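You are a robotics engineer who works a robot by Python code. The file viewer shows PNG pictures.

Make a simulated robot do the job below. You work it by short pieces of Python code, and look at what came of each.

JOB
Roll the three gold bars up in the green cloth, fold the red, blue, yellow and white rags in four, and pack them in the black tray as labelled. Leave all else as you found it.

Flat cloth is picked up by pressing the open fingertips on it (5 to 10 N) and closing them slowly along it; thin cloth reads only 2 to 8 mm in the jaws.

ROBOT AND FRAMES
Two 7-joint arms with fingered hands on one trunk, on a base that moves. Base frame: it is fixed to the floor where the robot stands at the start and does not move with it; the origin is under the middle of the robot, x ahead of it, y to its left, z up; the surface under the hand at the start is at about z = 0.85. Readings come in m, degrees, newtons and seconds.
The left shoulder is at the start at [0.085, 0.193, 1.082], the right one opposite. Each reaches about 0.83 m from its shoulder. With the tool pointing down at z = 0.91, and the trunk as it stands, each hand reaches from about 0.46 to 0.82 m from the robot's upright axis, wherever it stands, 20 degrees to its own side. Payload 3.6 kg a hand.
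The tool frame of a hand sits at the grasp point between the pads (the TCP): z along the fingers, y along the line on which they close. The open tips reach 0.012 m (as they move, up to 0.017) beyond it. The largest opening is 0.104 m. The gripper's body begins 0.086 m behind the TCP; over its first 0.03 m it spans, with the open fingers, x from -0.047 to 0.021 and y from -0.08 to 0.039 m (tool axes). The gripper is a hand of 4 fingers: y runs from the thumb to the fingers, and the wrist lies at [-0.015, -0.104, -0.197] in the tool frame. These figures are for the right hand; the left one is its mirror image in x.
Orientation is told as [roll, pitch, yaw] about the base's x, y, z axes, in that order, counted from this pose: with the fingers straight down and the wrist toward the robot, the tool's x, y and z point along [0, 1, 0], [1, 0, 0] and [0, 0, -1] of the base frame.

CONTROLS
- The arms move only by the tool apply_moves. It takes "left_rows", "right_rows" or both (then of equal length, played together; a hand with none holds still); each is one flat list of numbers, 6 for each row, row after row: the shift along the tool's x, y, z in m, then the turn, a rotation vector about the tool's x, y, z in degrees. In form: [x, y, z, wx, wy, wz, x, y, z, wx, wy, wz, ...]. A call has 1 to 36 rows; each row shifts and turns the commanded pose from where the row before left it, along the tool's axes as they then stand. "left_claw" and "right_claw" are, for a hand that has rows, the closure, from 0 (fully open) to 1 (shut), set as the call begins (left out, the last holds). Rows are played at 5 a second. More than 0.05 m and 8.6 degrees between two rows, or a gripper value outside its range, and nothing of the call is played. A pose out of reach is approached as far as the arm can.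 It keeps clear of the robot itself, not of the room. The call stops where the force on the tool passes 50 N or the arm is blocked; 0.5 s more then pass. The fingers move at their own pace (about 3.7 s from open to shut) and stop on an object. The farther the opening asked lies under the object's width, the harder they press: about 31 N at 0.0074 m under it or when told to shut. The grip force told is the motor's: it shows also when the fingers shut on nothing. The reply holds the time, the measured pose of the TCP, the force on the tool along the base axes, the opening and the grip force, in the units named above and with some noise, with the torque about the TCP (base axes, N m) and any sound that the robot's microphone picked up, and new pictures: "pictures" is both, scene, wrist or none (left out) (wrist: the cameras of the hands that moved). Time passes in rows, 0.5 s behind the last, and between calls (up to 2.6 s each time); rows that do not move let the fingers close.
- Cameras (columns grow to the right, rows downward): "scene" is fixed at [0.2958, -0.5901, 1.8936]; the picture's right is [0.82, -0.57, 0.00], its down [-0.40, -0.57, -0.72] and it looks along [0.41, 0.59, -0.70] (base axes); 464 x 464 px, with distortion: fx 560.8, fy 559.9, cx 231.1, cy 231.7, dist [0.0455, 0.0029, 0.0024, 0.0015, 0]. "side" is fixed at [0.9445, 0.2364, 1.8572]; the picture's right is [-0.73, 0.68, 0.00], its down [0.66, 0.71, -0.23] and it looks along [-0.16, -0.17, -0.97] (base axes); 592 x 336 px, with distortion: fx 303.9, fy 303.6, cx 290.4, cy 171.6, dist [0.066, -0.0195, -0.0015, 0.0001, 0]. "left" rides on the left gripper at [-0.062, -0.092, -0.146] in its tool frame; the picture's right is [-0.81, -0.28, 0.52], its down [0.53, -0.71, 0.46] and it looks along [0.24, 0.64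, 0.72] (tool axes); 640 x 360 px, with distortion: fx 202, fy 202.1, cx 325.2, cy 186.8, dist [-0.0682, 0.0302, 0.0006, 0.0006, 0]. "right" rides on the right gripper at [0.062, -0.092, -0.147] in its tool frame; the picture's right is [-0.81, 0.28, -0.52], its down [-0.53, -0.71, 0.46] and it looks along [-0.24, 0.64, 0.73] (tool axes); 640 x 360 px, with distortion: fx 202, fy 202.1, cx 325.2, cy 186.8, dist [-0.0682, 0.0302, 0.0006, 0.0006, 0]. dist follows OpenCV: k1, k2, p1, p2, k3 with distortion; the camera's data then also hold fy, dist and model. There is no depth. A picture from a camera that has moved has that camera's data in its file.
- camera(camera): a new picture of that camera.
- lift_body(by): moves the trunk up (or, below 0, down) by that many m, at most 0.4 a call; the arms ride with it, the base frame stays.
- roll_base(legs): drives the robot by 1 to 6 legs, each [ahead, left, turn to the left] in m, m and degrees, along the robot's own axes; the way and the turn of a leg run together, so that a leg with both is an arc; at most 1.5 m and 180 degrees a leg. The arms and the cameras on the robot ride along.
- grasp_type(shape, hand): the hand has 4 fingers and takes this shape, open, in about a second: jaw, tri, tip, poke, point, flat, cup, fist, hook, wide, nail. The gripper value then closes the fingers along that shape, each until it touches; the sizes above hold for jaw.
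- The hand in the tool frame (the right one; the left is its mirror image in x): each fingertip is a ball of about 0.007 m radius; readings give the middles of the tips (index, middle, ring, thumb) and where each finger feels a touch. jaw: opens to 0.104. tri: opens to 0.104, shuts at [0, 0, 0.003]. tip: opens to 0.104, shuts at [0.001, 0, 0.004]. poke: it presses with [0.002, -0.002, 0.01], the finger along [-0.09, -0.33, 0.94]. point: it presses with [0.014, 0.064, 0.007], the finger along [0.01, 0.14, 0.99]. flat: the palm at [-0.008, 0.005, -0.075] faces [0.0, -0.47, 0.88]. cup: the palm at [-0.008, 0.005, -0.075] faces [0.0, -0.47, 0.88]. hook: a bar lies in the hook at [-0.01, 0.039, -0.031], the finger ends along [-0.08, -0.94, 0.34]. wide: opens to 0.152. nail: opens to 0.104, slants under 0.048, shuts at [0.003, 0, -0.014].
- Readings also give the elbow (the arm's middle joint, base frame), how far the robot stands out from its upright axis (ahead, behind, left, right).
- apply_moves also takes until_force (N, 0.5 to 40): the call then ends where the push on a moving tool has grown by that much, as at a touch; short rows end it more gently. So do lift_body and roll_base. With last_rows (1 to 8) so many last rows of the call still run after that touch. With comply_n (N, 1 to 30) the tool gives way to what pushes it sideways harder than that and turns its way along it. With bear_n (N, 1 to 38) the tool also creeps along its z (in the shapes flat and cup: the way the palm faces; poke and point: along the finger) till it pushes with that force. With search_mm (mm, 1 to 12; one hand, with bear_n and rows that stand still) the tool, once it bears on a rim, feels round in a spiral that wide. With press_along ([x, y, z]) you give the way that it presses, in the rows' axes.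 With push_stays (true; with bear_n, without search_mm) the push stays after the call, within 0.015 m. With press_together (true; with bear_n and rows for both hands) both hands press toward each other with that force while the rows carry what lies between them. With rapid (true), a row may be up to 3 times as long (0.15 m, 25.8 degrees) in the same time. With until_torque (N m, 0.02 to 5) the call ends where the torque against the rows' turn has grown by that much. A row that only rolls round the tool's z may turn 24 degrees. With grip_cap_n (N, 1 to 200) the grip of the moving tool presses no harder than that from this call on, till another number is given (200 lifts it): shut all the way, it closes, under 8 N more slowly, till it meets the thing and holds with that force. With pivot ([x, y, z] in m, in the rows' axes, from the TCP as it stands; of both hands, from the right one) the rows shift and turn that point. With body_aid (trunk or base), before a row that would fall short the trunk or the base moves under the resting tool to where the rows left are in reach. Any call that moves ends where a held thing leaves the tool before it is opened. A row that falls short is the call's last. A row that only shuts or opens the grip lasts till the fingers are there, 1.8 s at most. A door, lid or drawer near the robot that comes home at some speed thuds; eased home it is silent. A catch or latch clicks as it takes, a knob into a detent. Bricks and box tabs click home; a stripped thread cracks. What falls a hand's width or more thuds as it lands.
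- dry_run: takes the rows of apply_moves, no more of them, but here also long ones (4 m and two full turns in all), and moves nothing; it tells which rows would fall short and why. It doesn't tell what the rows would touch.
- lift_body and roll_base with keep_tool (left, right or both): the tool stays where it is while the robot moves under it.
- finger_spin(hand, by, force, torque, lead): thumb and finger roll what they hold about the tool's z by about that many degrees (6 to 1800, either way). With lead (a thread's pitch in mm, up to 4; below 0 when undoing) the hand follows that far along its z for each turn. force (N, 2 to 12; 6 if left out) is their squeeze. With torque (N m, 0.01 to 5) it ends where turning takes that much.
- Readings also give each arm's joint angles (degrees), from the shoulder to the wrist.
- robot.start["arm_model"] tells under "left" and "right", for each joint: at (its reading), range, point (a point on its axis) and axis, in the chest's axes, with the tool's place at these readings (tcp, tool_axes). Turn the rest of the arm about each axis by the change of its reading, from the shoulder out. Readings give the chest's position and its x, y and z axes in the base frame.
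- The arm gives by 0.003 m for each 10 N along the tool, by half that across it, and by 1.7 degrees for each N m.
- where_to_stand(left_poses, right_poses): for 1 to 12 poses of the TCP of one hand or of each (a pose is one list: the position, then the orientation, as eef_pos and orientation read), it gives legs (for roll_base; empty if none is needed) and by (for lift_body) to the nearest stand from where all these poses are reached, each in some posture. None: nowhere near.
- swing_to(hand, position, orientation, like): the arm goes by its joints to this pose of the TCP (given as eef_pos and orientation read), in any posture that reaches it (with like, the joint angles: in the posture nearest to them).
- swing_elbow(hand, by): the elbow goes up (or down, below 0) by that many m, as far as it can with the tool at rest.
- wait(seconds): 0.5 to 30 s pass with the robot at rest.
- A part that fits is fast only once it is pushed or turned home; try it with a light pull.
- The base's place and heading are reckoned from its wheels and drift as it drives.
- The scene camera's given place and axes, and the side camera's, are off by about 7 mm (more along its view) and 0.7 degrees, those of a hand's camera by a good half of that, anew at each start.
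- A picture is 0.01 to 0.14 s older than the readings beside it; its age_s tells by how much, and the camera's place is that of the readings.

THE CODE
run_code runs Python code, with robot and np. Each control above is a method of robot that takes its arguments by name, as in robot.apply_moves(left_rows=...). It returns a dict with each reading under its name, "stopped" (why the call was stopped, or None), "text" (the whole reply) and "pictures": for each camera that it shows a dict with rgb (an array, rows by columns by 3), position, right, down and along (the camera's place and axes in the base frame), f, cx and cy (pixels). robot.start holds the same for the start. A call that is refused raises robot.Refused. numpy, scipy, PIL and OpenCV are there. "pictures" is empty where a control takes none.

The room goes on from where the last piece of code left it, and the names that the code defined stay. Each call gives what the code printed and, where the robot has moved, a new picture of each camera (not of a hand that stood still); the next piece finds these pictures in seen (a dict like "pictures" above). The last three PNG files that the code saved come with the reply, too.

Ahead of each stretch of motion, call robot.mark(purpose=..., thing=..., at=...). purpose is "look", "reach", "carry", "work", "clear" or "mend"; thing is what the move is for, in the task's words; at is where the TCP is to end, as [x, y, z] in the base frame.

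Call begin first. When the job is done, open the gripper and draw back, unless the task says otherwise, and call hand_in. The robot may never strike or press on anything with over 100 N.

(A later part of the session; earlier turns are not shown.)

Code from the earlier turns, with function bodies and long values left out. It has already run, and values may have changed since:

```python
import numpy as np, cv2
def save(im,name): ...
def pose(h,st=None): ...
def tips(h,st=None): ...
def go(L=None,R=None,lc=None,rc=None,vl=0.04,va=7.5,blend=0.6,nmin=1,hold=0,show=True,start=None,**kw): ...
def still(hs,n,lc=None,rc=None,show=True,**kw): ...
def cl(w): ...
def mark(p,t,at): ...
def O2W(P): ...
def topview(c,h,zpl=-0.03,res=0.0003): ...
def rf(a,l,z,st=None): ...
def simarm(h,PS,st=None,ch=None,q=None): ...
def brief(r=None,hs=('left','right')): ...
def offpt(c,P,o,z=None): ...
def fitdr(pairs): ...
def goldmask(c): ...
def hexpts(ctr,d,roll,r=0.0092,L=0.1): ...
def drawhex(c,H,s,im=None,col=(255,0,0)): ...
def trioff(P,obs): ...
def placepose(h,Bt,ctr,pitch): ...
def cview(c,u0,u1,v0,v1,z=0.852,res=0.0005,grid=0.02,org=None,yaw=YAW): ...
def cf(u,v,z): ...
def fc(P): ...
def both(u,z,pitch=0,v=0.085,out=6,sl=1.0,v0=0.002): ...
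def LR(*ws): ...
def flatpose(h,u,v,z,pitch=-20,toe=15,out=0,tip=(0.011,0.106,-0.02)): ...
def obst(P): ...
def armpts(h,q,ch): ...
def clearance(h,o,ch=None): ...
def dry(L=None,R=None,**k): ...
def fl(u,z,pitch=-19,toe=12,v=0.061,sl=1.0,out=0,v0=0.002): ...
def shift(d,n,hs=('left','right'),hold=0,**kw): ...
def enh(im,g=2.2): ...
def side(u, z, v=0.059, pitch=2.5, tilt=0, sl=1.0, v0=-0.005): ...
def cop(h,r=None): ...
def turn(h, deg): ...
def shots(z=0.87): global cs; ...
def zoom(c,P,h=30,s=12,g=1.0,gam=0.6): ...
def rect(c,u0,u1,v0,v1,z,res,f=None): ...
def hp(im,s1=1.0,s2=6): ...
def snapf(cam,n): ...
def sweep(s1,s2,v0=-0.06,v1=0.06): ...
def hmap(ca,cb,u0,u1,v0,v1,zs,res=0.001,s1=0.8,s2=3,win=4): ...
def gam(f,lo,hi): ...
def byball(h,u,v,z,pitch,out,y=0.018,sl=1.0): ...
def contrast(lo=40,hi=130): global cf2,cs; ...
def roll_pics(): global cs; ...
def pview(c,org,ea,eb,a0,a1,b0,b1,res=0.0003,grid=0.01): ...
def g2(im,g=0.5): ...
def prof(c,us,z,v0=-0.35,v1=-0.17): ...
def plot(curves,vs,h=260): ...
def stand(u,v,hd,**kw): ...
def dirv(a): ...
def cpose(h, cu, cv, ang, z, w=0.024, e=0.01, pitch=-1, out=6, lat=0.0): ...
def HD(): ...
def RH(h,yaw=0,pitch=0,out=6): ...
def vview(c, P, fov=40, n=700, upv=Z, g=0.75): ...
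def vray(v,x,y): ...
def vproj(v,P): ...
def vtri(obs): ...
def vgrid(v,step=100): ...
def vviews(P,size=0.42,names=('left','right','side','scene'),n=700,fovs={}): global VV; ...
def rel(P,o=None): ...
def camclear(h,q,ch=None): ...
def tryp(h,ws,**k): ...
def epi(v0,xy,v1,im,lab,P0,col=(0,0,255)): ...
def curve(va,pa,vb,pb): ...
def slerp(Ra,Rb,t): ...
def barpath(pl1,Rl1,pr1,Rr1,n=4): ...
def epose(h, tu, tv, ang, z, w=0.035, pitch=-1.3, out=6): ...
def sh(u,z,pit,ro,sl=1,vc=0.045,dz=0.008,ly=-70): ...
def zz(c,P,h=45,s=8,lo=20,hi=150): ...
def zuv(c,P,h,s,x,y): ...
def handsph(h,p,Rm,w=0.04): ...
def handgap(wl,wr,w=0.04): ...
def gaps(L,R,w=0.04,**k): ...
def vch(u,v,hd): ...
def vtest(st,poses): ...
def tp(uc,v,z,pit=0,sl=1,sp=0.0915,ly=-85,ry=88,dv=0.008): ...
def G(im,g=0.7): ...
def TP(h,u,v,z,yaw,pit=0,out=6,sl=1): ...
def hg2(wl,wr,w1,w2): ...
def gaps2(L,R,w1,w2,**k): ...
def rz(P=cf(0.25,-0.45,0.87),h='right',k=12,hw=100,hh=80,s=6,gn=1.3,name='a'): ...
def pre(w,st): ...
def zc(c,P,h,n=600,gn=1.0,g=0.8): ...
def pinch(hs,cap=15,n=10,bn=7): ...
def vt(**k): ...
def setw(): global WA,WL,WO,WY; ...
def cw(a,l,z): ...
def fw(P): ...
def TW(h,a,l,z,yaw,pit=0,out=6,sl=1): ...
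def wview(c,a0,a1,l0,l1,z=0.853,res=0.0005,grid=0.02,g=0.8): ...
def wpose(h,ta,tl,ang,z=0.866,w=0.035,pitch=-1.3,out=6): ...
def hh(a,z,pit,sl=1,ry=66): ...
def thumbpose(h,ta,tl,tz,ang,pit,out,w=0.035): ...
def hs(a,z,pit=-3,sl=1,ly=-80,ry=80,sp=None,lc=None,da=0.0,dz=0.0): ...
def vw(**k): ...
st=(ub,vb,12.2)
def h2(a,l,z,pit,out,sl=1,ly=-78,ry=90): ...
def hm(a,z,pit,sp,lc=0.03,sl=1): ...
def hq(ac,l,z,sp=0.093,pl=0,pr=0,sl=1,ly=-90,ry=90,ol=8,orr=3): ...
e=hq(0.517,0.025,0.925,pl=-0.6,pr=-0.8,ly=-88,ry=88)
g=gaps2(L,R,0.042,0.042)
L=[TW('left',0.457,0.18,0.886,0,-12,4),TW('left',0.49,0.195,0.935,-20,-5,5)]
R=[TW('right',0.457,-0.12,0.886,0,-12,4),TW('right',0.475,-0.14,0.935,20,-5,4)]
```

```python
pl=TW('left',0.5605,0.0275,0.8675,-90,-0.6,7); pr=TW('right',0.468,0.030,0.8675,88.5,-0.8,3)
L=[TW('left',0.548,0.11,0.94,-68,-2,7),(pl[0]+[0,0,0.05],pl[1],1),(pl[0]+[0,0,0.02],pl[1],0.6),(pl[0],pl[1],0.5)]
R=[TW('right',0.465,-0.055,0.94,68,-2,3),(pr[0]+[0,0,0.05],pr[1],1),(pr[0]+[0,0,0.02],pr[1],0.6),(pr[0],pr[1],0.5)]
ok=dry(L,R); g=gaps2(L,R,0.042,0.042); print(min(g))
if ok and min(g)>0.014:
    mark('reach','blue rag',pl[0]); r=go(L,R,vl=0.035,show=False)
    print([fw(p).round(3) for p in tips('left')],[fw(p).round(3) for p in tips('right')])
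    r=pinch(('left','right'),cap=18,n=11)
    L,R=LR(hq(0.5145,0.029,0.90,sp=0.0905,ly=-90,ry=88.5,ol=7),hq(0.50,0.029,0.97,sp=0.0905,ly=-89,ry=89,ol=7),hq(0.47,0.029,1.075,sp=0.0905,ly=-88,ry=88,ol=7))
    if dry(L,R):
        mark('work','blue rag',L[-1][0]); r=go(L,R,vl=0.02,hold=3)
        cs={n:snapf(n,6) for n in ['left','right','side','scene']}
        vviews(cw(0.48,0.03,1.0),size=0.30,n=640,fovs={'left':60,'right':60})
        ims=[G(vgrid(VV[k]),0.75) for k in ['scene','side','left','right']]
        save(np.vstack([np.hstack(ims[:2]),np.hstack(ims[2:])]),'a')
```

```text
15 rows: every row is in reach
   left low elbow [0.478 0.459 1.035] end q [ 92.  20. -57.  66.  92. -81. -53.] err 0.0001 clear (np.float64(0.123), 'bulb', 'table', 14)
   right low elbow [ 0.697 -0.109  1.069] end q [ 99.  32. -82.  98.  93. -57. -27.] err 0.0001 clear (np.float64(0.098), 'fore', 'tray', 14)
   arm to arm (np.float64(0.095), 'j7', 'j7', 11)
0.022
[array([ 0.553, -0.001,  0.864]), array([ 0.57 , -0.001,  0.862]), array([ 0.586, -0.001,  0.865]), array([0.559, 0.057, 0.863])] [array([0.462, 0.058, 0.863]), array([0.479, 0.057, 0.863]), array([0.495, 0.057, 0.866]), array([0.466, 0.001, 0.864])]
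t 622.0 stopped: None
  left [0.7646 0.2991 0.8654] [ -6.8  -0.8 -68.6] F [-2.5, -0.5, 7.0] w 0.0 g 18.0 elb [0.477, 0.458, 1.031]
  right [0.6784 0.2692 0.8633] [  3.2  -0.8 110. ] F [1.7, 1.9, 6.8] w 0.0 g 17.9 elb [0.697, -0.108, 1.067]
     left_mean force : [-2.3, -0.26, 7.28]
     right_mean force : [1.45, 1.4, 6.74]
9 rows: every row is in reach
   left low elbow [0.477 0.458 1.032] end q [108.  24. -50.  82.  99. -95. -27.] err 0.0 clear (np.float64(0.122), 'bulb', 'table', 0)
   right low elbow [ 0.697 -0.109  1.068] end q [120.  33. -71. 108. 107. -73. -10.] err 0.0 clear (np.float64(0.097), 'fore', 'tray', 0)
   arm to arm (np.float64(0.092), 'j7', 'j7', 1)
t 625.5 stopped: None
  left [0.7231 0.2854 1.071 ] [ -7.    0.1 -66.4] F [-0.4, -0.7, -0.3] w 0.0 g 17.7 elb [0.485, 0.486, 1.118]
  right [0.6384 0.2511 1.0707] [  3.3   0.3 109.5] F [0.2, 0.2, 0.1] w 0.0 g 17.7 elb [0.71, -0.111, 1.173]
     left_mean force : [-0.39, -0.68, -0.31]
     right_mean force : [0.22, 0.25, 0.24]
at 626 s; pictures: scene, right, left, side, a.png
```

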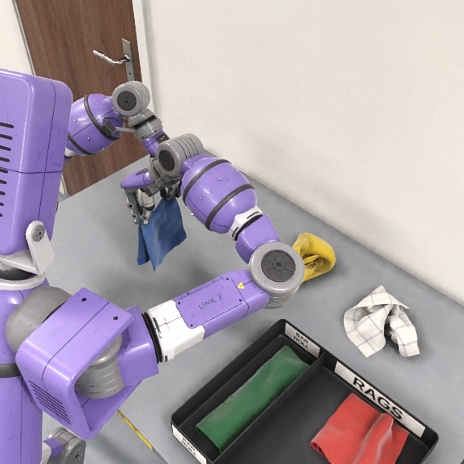

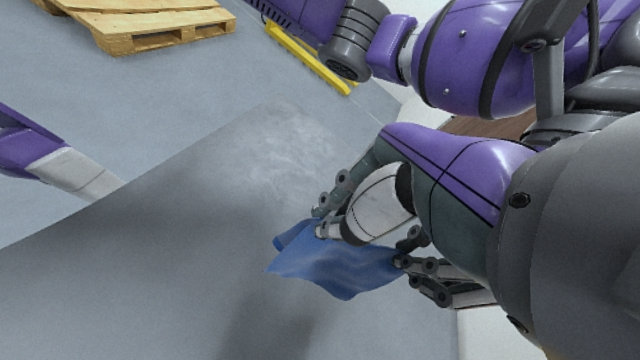

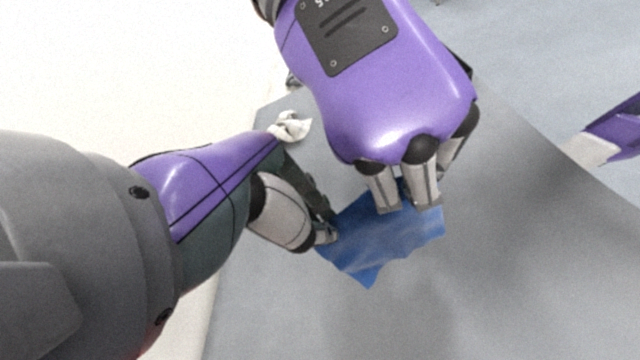

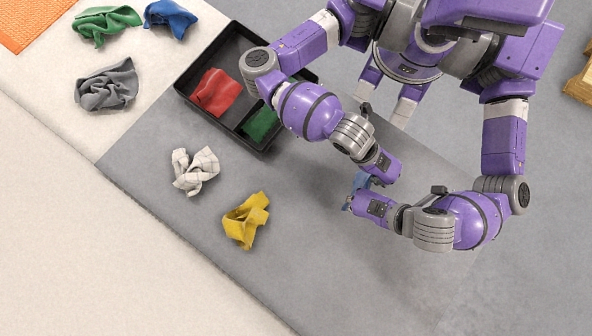

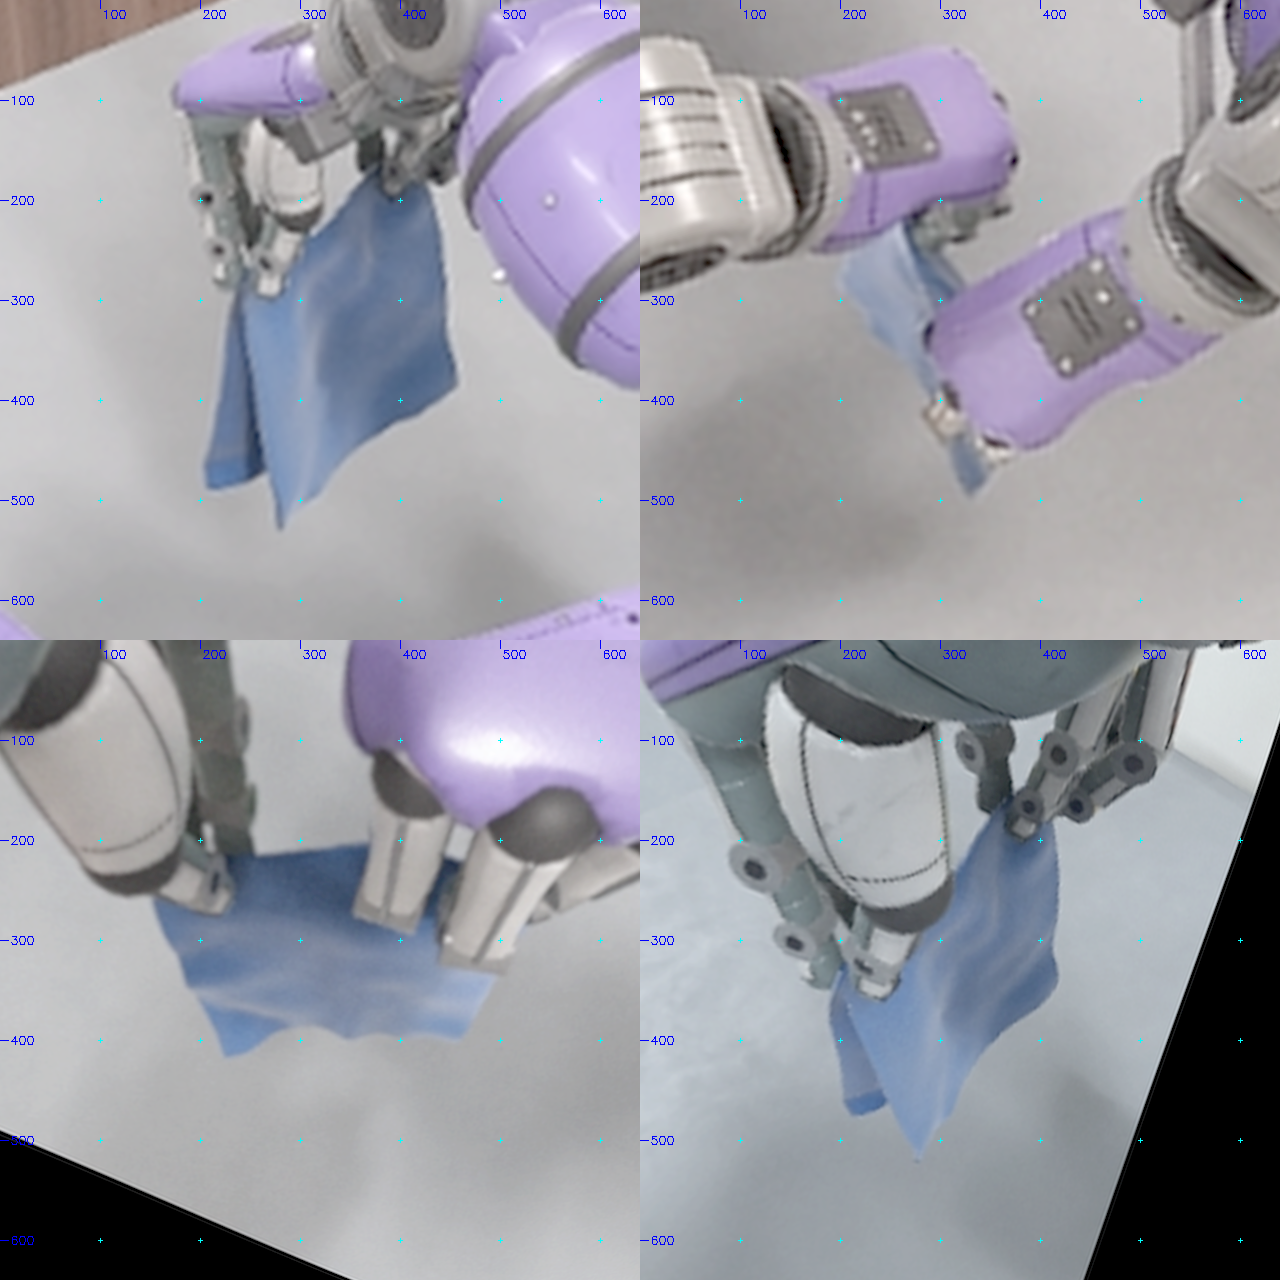

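```python
def tq(uc,v,z,pl=0,pr=0,sl=1,sp=0.0895,ly=-88,ry=88): return TP('left',uc+sp/2,v,z,ly,pl,7,sl),TP('right',uc-sp/2,v,z,ry,pr,3,sl)
path=[tq(0.104,-0.348,1.02),tq(0.104,-0.425,0.935,3,-6),tq(0.104,-0.486,0.88,6,-12)]
for s_ in [(-0.36,-0.39,0),(-0.36,-0.43,0),(-0.34,-0.42,0)]: print(s_,vtest(s_,dict(zip(('left','right'),LR(*path)))))
print([hg2(*p,0.03,0.03) for p in path])
```

```text
(-0.36, -0.39, 0) {'left': ('err 0.000/0', 'cam', np.float64(0.018), (np.float64(0.073), 'elbow', 'tray', 2), array([ 94.,   8., -65.,  73.,  81., -78., -29.])), 'right': ('err 0.000/0', 'cam', np.float64(0.046), (np.float64(0.06), 'j7', 'tray', 2), array([ 88.,  60., -73., 113., 110., -52., -50.]))}
(-0.36, -0.43, 0) {'left': ('err 0.000/0', 'cam', np.float64(0.012), (np.float64(0.068), 'elbow', 'tray', 2), array([ 92.,  14., -63.,  78.,  82., -80., -30.])), 'right': ('err 0.000/0', 'cam', np.float64(0.052), (np.float64(0.06), 'j7', 'tray', 2), array([ 90.,  55., -75., 114., 105., -49., -43.]))}
(-0.34, -0.42, 0) {'left': ('err 0.000/0', 'cam', np.float64(0.018), (np.float64(0.063), 'elbow', 'tray', 2), array([ 91.,  14., -64.,  83.,  81., -79., -26.])), 'right': ('err 0.000/0', 'cam', np.float64(0.054), (np.float64(0.06), 'j7', 'tray', 2), array([ 90.,  59., -76., 118., 104., -48., -42.]))}
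[(0.017, 18, 14), (0.019, 18, 14), (0.021, 18, 14)]
at 626 s; pictures: none, as the robot has not moved
```

```python
mark('carry','blue rag',path[-1][0][0])
L,R=LR(hq(0.455,0.035,1.09,sp=0.0895,ly=-88,ry=88,ol=7)); r=go(L,R,show=False)
stN=(-0.35,-0.395,0); r=stand(*stN)
cs={n:snapf(n,6) for n in ['left','right','side','scene']}
print(fc(pose('left')[0]),fc(pose('right')[0]))
save(np.hstack([G(cview(cs[n],-0.04,0.38,-0.62,-0.16,z=zz_,res=0.0008,grid=0.02),0.6) for n,zz_ in [('right',0.911),('left',0.911)]]),'a')
save(np.hstack([G(cview(cs[n],-0.04,0.38,-0.62,-0.16,z=zz_,res=0.0008,grid=0.02),0.6) for n,zz_ in [('side',0.911),('right',0.857)]]),'b')
```

```text
t 631.0 stopped: None
  left [ 0.6603 -0.2316  1.0892] [ -7.    0.1 -77.1] F [0.3, 0.4, -0.7] w 0.0 g 18.3 elb [0.475, 0.013, 1.124]
  right [ 0.5721 -0.2486  1.09  ] [ 2.9  0.  98.8] F [-0.7, 0.2, 0.1] w 0.0 g 17.7 elb [0.59, -0.618, 1.184]
[0.1811, -0.3548, 11.4] [0.2347, -0.3475, 1.1696]
[ 0.1591 -0.3588  1.0892] [ 0.0693 -0.3614  1.09  ]
at 633 s; pictures: scene, right, left, side, a.png, b.png
```

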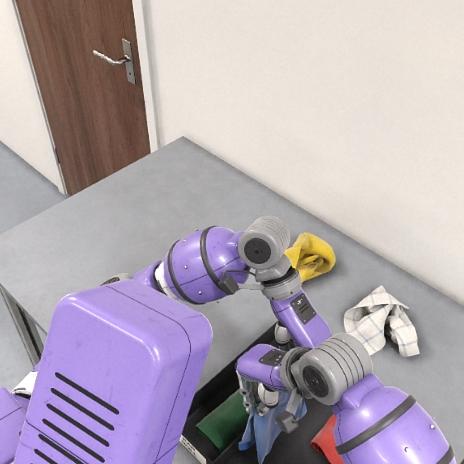

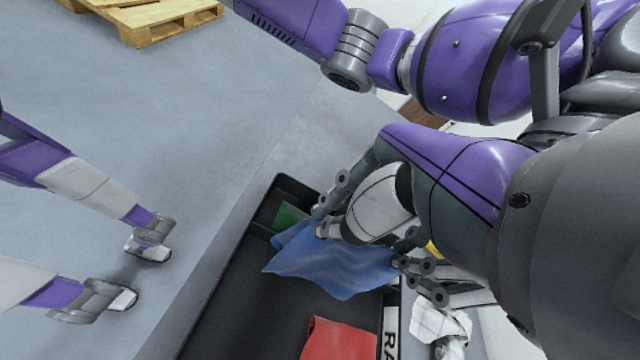

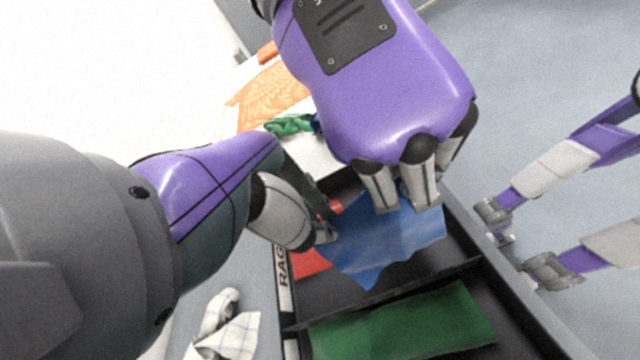

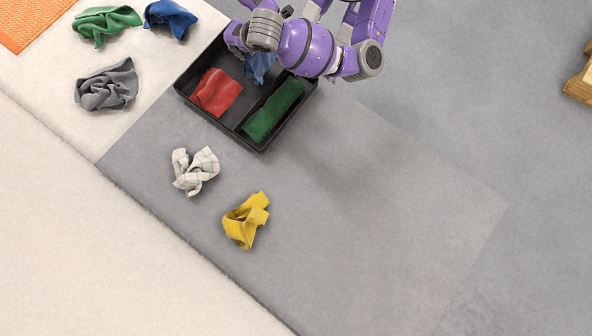

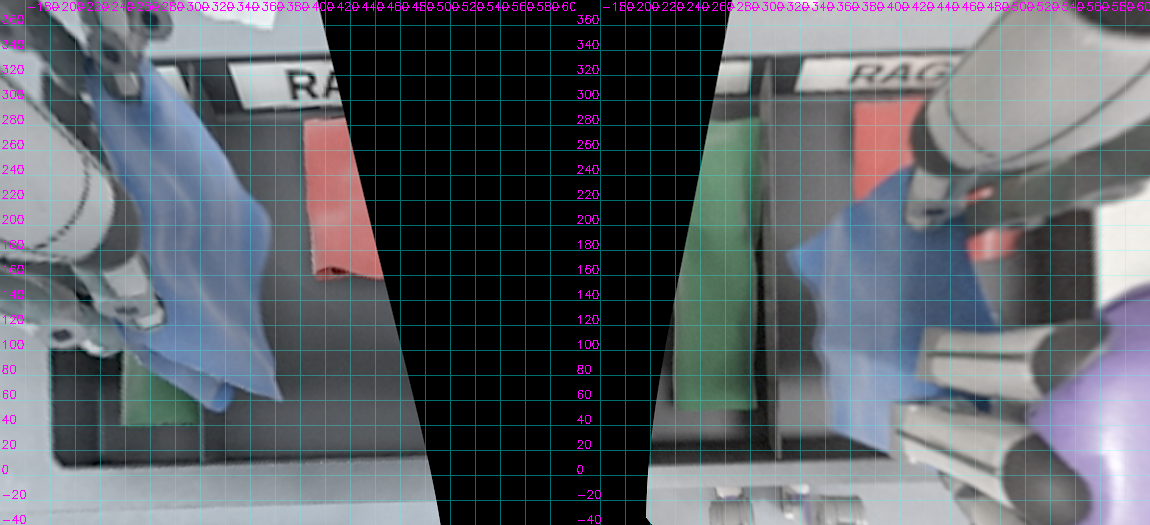

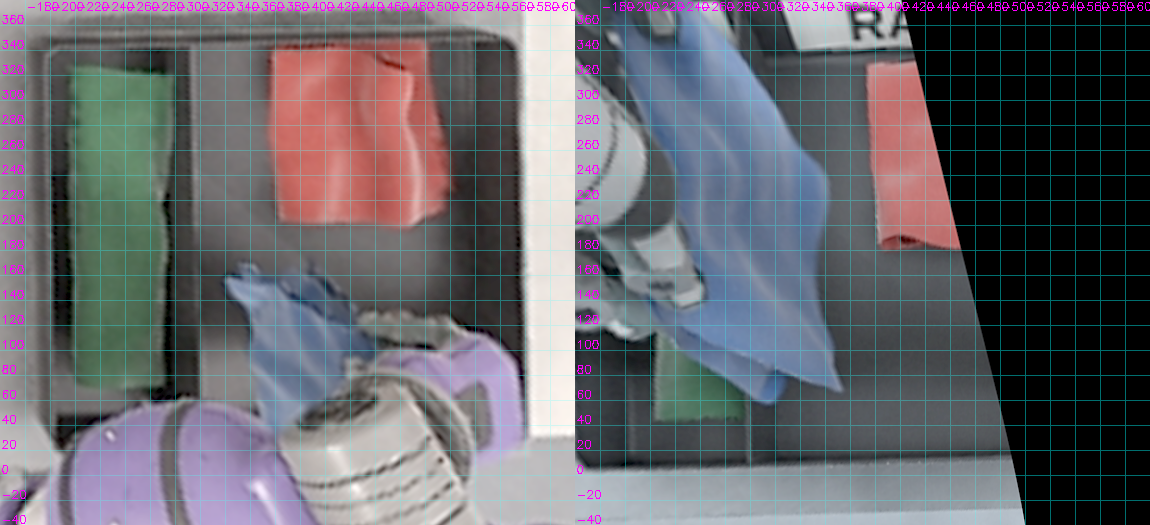

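```python
def wallgap(h,wp,w):
    P,r_=handsph(h,wp[0],wp[1],w); Q=np.array([fc(p) for p in P]); out={}
    for nm,d in dict(div=-0.319-Q[:,1],right=Q[:,1]+0.572,near=Q[:,0]-0.02,far=0.338-Q[:,0]).items():
        dz=np.maximum(Q[:,2]-0.911,0); out[nm]=round(float((np.where(d>0,np.hypot(d,dz),np.where(dz>0,dz,d))-r_).min()),3)
    return out
path=[tq(0.105,-0.356,1.03,sl=0.8),tq(0.105,-0.358,1.003,sl=0.6),tq(0.105,-0.375,0.984,sl=0.6),tq(0.105,-0.43,0.937,2,-4),tq(0.105,-0.475,0.898,4,-7),tq(0.105,-0.490,0.881,5,-8,0.6)]
print(wallgap('left',path[-1][0],0.025),wallgap('right',path[-1][1],0.025),wallgap('right',path[-1][1],0.0))
L,R=LR(*path); ok=dry(L,R); print(min(gaps2(L,R,0,0)))
```

```text
{'div': 0.126, 'right': 0.026, 'near': 0.115, 'far': 0.135} {'div': 0.122, 'right': 0.028, 'near': 0.024, 'far': 0.229} {'div': 0.129, 'right': 0.029, 'near': 0.024, 'far': 0.229}
12 rows: every row is in reach
   left low elbow [ 0.488 -0.073  1.031] end q [ 92.  10. -64.  80.  80. -78. -27.] err 0.0003 clear (np.float64(0.064), 'elbow', 'tray', 11)
   right low elbow [ 0.493 -0.759  1.086] end q [ 91.  62. -76. 120. 103. -50. -40.] err 0.0001 clear (np.float64(0.068), 'j7', 'tray', 11)
   arm to arm (np.float64(0.092), 'j7', 'j7', 0)
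0.017
at 633 s; pictures: scene, side
```

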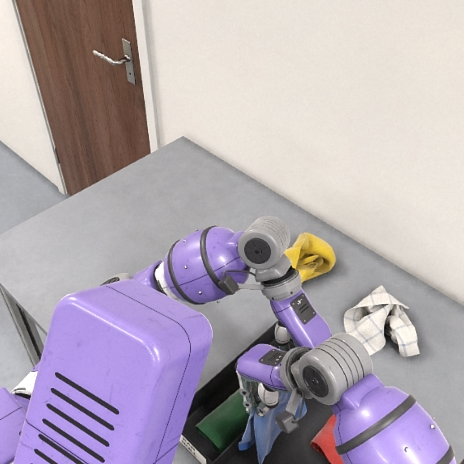

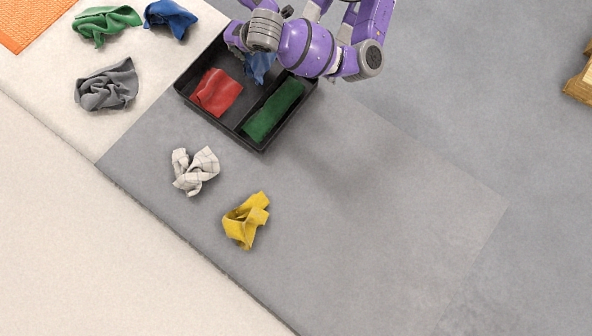

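```python
path=[tq(0.105,-0.349,1.03,sl=0.8),tq(0.105,-0.352,1.008,sl=0.7),tq(0.105,-0.385,0.982,sl=0.7),tq(0.105,-0.44,0.937,2,-5),tq(0.105,-0.482,0.898,4,-9),tq(0.105,-0.496,0.881,6,-10,0.6)]
print(wallgap('right',path[-1][1],0.025),wallgap('left',path[-1][0],0.025))
L,R=LR(*path)
if dry(L,R):
    mark('carry','blue rag',L[-1][0]); r=go(L,R,vl=0.018,hold=1)
    o=rz(P=cf(0.11,-0.43,0.86),h='left',gn=1.2,hw=110,hh=90,s=5,k=6); o2=rz(P=cf(0.11,-0.43,0.86),gn=1.3,name='b',s=5,k=6)
```

```text
{'div': 0.129, 'right': 0.021, 'near': 0.024, 'far': 0.23} {'div': 0.133, 'right': 0.019, 'near': 0.115, 'far': 0.135}
12 rows: every row is in reach
   left low elbow [ 0.491 -0.08   1.034] end q [ 93.   8. -65.  78.  80. -79. -26.] err 0.0003 clear (np.float64(0.066), 'elbow', 'tray', 10)
   right low elbow [ 0.485 -0.766  1.086] end q [ 89.  64. -75. 119. 106. -49. -44.] err 0.0 clear (np.float64(0.065), 'j7', 'tray', 11)
   arm to arm (np.float64(0.091), 'j7', 'j7', 4)
t 637.5 stopped: None
  left [ 0.6731 -0.3692  0.8813] [ -6.9   5.9 -78.6] F [0.2, 0.3, 0.3] w 0.0 g 18.4 elb [0.49, -0.081, 1.032]
  right [ 0.5845 -0.3839  0.8811] [  2.8 -10.   97.3] F [-0.9, 0.0, 0.3] w 0.0 g 17.7 elb [0.485, -0.767, 1.086]
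left cam [ 0.1019 -0.4228  1.0411] crop 293 180 5
right cam [ 0.0011 -0.6143  1.0076] crop 260 124 5
at 638 s; pictures: scene, right, left, side, a.png, b.png
```

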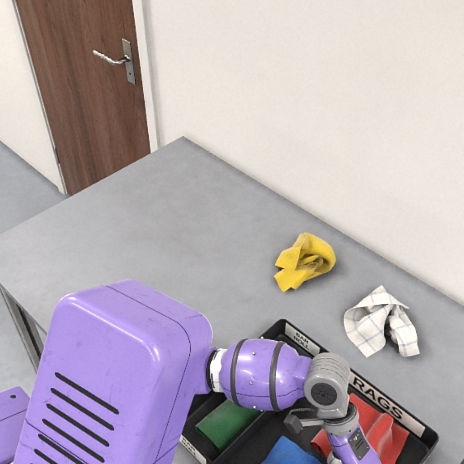

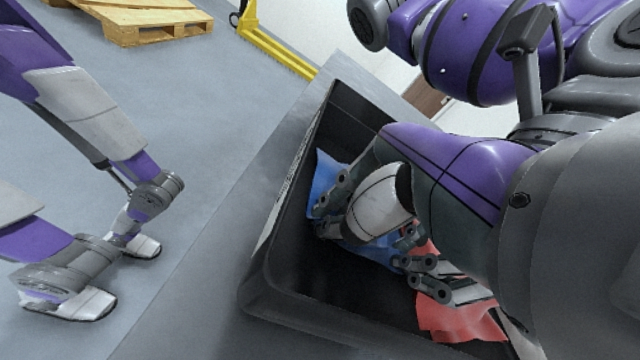

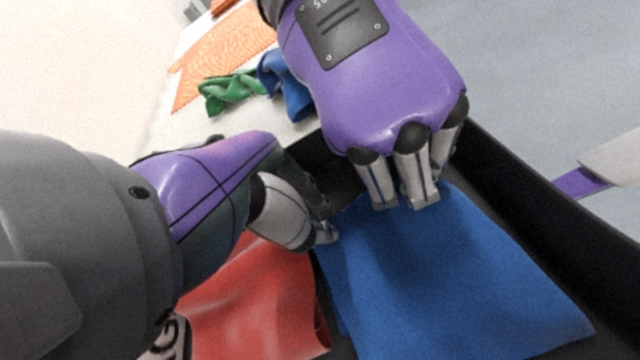

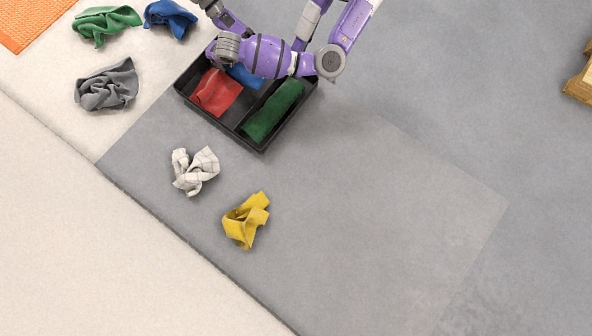

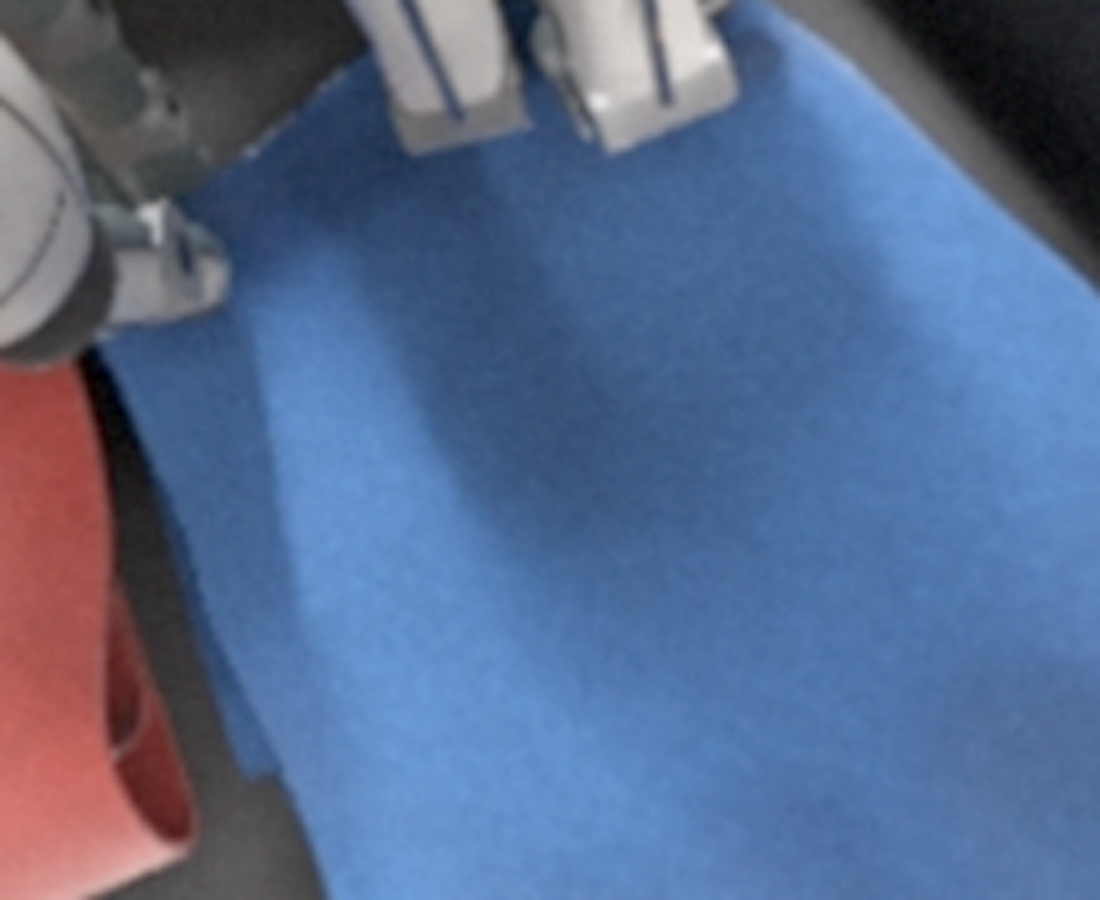

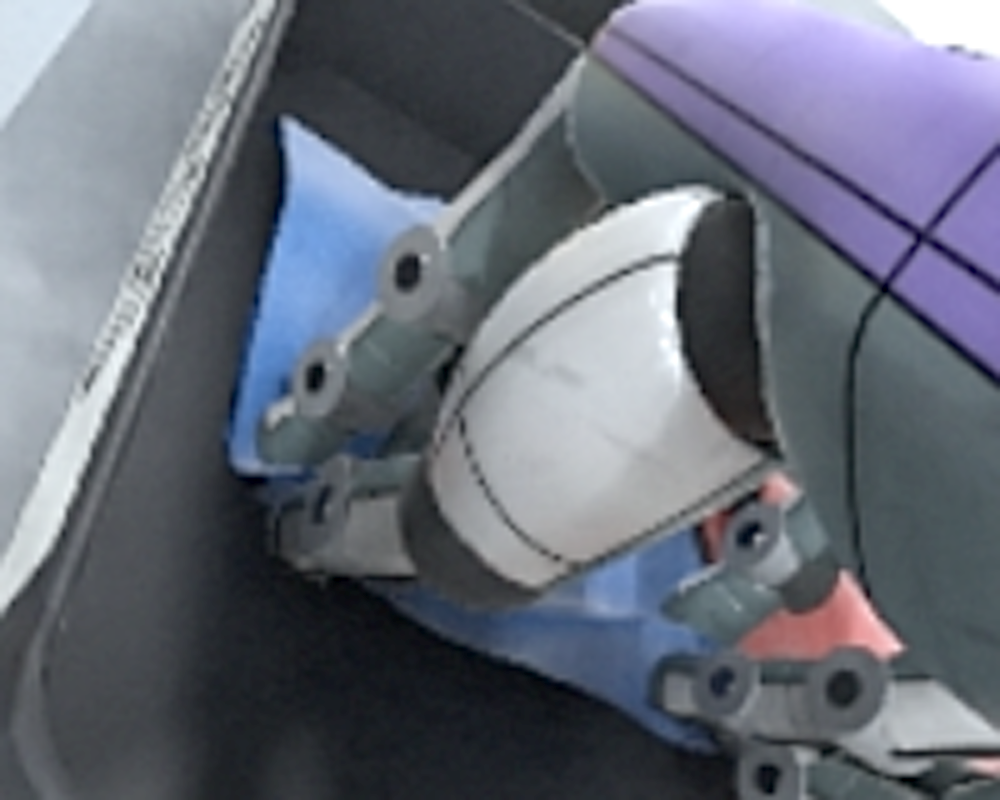

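```python
cs={n:snapf(n,12) for n in ['left','right','side','scene']}
save(np.hstack([G(cview(cs[n],0.01,0.21,-0.54,-0.32,z=0.859,res=0.0004,grid=0.02),0.6) for n in ['left','side','scene']]),'a')
save(np.hstack([zc(cs['scene'],cf(0.15,-0.38,0.86),22,650,gn=1.2),zc(cs['side'],cf(0.14,-0.39,0.86),18,650,gn=1.5)]),'b')
```

```text
at 638 s; pictures: a.png, b.png
```

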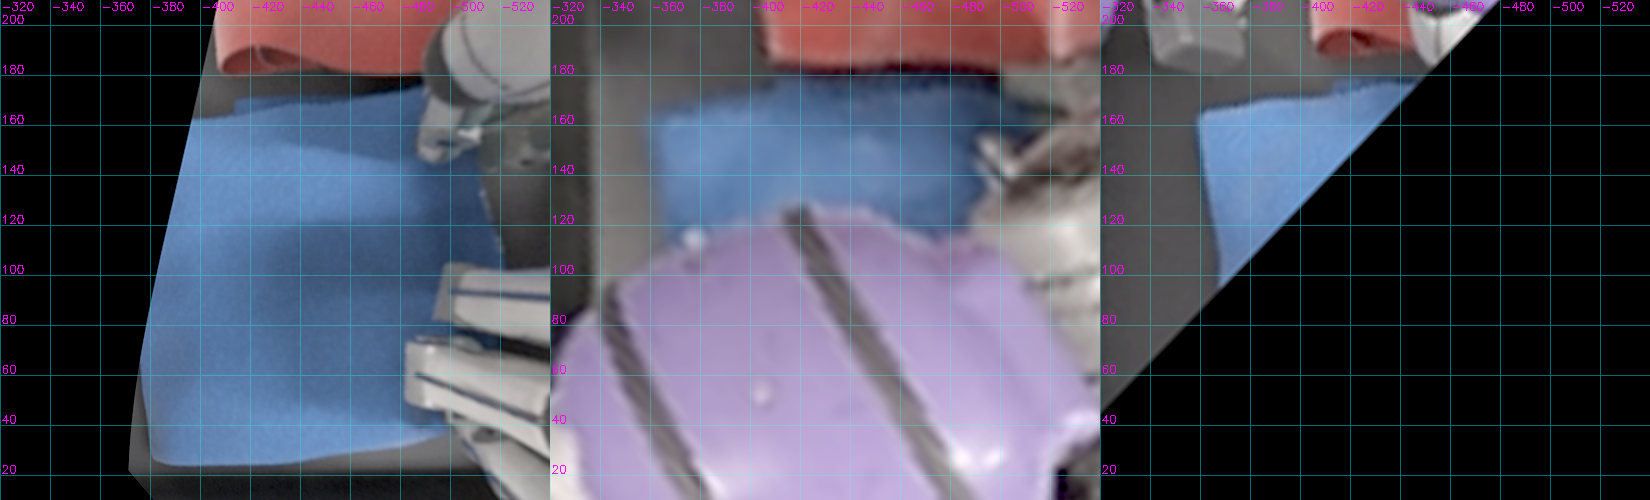

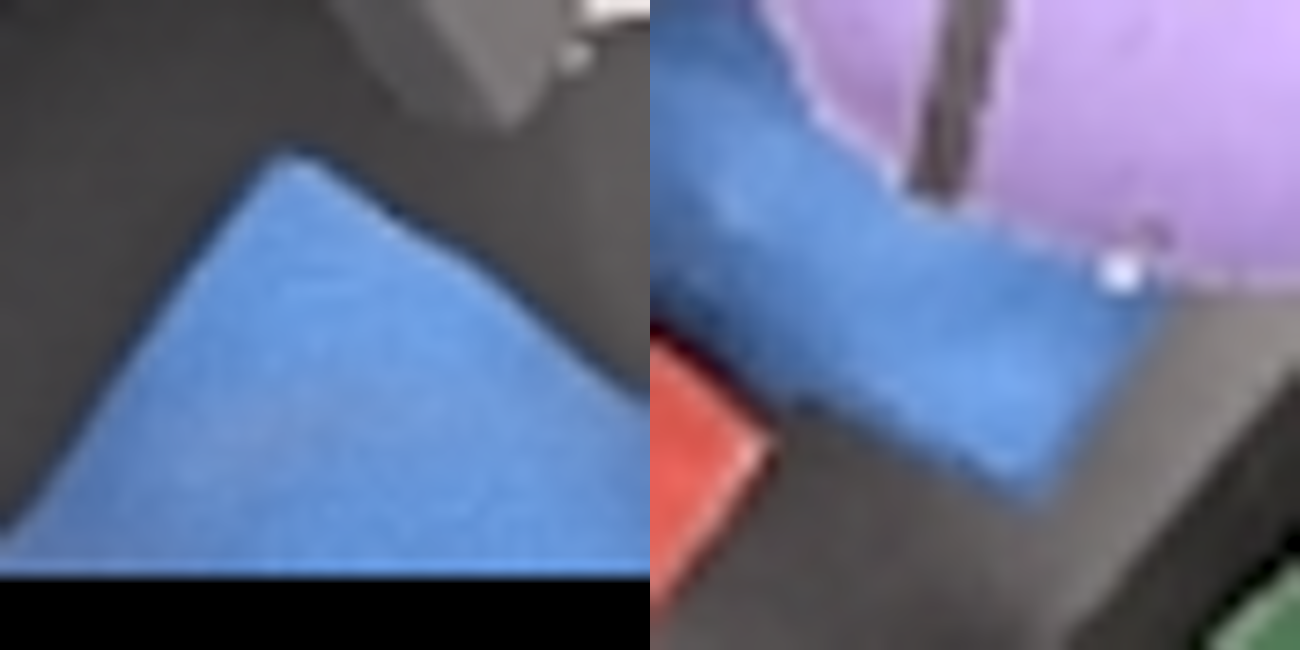

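```python
L,R=LR(tq(0.105,-0.475,0.93,3,-6),tq(0.107,-0.42,1.02),tq(0.108,-0.36,1.075),tq(0.108,-0.282,1.072))
if dry(L,R):
    mark('mend','blue rag',L[-1][0]); r=go(L,R,vl=0.025,hold=3)
    cs={n:snapf(n,6) for n in ['left','right','side','scene']}
    vviews(cf(0.11,-0.285,0.97),size=0.26,n=640,fovs={'left':55,'right':55})
    ims=[G(vgrid(VV[k]),0.65) for k in ['scene','side','left','right']]
    save(np.vstack([np.hstack(ims[:2]),np.hstack(ims[2:])]),'a')
```

```text
11 rows: every row is in reach
   left low elbow [ 0.49  -0.08   1.033] end q [ 103.   35.  -44.   88.  104. -101.  -32.] err 0.0 clear (np.float64(0.066), 'elbow', 'tray', 0)
   right low elbow [ 0.486 -0.766  1.087] end q [122.  19. -74. 104. 100. -68.   1.] err 0.0 clear (np.float64(0.068), 'j7', 'tray', 0)
   arm to arm (np.float64(0.092), 'j7', 'j7', 5)
t 641.4 stopped: None
  left [ 0.642  -0.1569  1.0721] [ -7.1   0.3 -78.9] F [0.3, -0.2, -0.6] w 0.0 g 17.7 elb [0.441, 0.0531, 1.107]
  right [ 0.5534 -0.1715  1.0722] [ 3.1 -0.1 97.3] F [-0.7, -0.2, 0.1] w 0.0 g 17.6 elb [0.601, -0.55, 1.188]
     left_mean force : [0.29, -0.06, -0.45]
     right_mean force : [-0.61, -0.16, 0.15]
at 643 s; pictures: scene, right, left, side, a.png
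```

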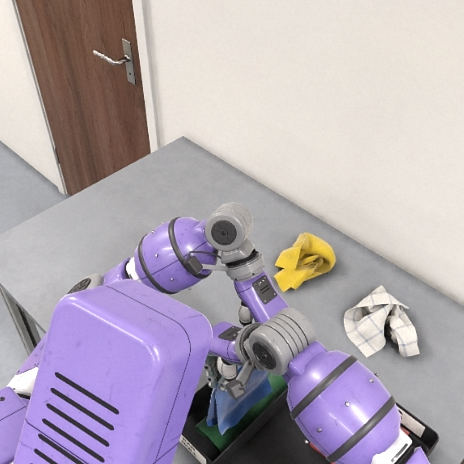

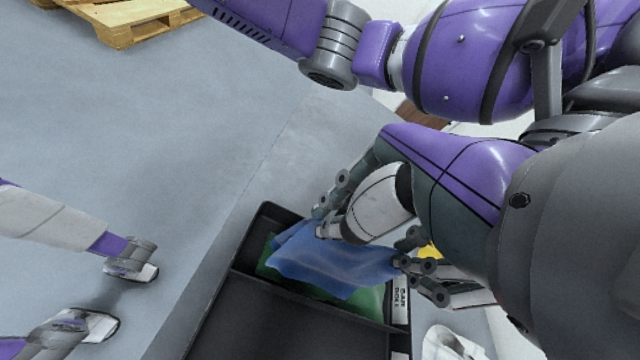

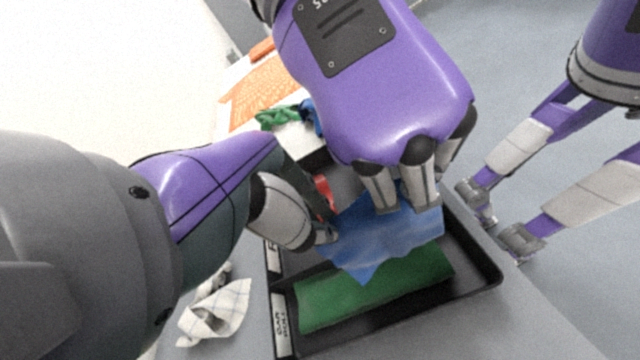

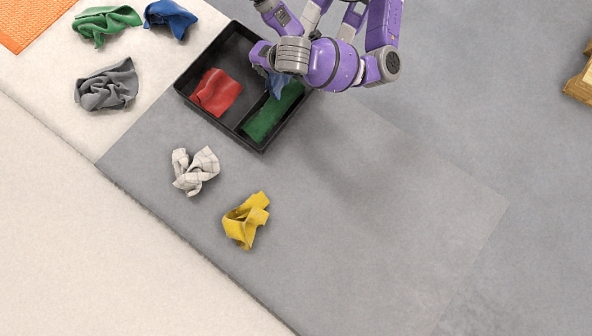

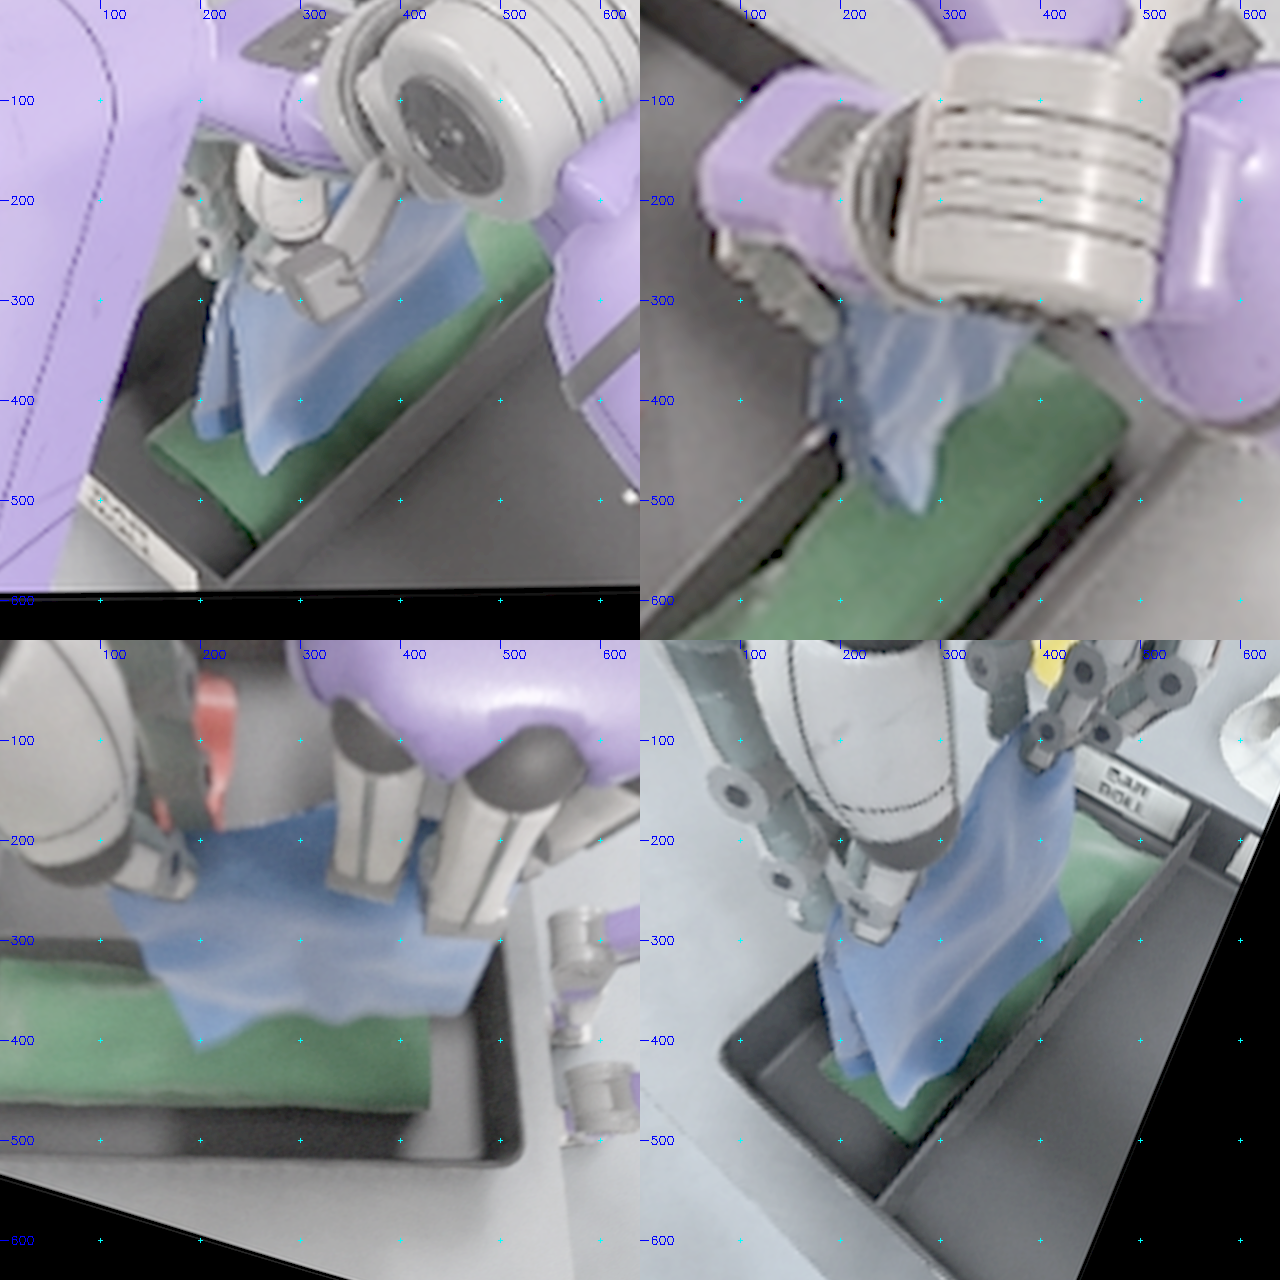

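```python
print('lead near',vt(scene=(264,474),right=(262,467)))
print('trail near',vt(scene=(200,437),right=(205,437),left=(465,375)))
print('lead far',vt(scene=(484,283),right=(430,295)))
print('trail far',vt(side=(282,513),left=(198,412)))
print('divider near top',vt(scene=(225,578),right=(238,562)))
print('roll near corner',vt(scene=(147,437),right=(180,426)))
```

```text
lead near (array([ 0.045, -0.315,  0.967]), [0.0032, 0.0032])
trail near (array([ 0.043, -0.274,  0.939]), [0.0063, 0.0028, 0.0042])
lead far (array([ 0.206, -0.293,  0.888]), [0.0025, 0.0025])
trail far (array([ 0.169, -0.253,  0.925]), [0.0019, 0.0019])
divider near top (array([ 0.012, -0.327,  0.936]), [0.002, 0.002])
roll near corner (array([ 0.037, -0.256,  0.925]), [0.0001, 0.0001])
at 643 s; pictures: none, as the robot has not moved
```

```python
path=[tq(0.108,-0.284,1.046,sl=0.7),tq(0.108,-0.32,1.022,sl=0.8),tq(0.108,-0.375,0.98),tq(0.108,-0.43,0.935,2,-5),tq(0.108,-0.478,0.895,4,-9),tq(0.108,-0.496,0.881,6,-10,0.6)]
L,R=LR(*path)
if dry(L,R):
    mark('carry','blue rag',L[-1][0]); r=go(L,R,vl=0.018,hold=1)
    cs={n:snapf(n,12) for n in ['left','right','side','scene']}
    save(np.hstack([G(cview(cs[n],0.01,0.21,-0.54,-0.32,z=0.859,res=0.0004,grid=0.02),0.6) for n in ['left','side','scene']]),'a')
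    o2=rz(P=cf(0.11,-0.43,0.86),gn=1.3,name='b',s=5,k=6)
```

```text
12 rows: every row is in reach
   left low elbow [ 0.489 -0.084  1.03 ] end q [ 92.   8. -63.  77.  79. -80. -27.] err 0.0002 clear (np.float64(0.063), 'elbow', 'tray', 11)
   right low elbow [ 0.488 -0.765  1.088] end q [ 91.  63. -77. 119. 107. -49. -45.] err 0.0002 clear (np.float64(0.065), 'j7', 'tray', 11)
   arm to arm (np.float64(0.092), 'j7', 'j7', 0)
t 647.5 stopped: None
  left [ 0.6772 -0.3691  0.8818] [ -6.9   5.6 -78.5] F [0.2, 0.2, -0.2] w 0.0 g 18.3 elb [0.489, -0.086, 1.029]
  right [ 0.5878 -0.3826  0.8813] [ 3.  -9.6 97.3] F [-0.6, 0.2, 0.3] w 0.0 g 18.1 elb [0.488, -0.764, 1.088]
right cam [ 0.0051 -0.6126  1.0089] crop 258 123 5
at 648 s; pictures: scene, right, left, side, a.png, b.png
```

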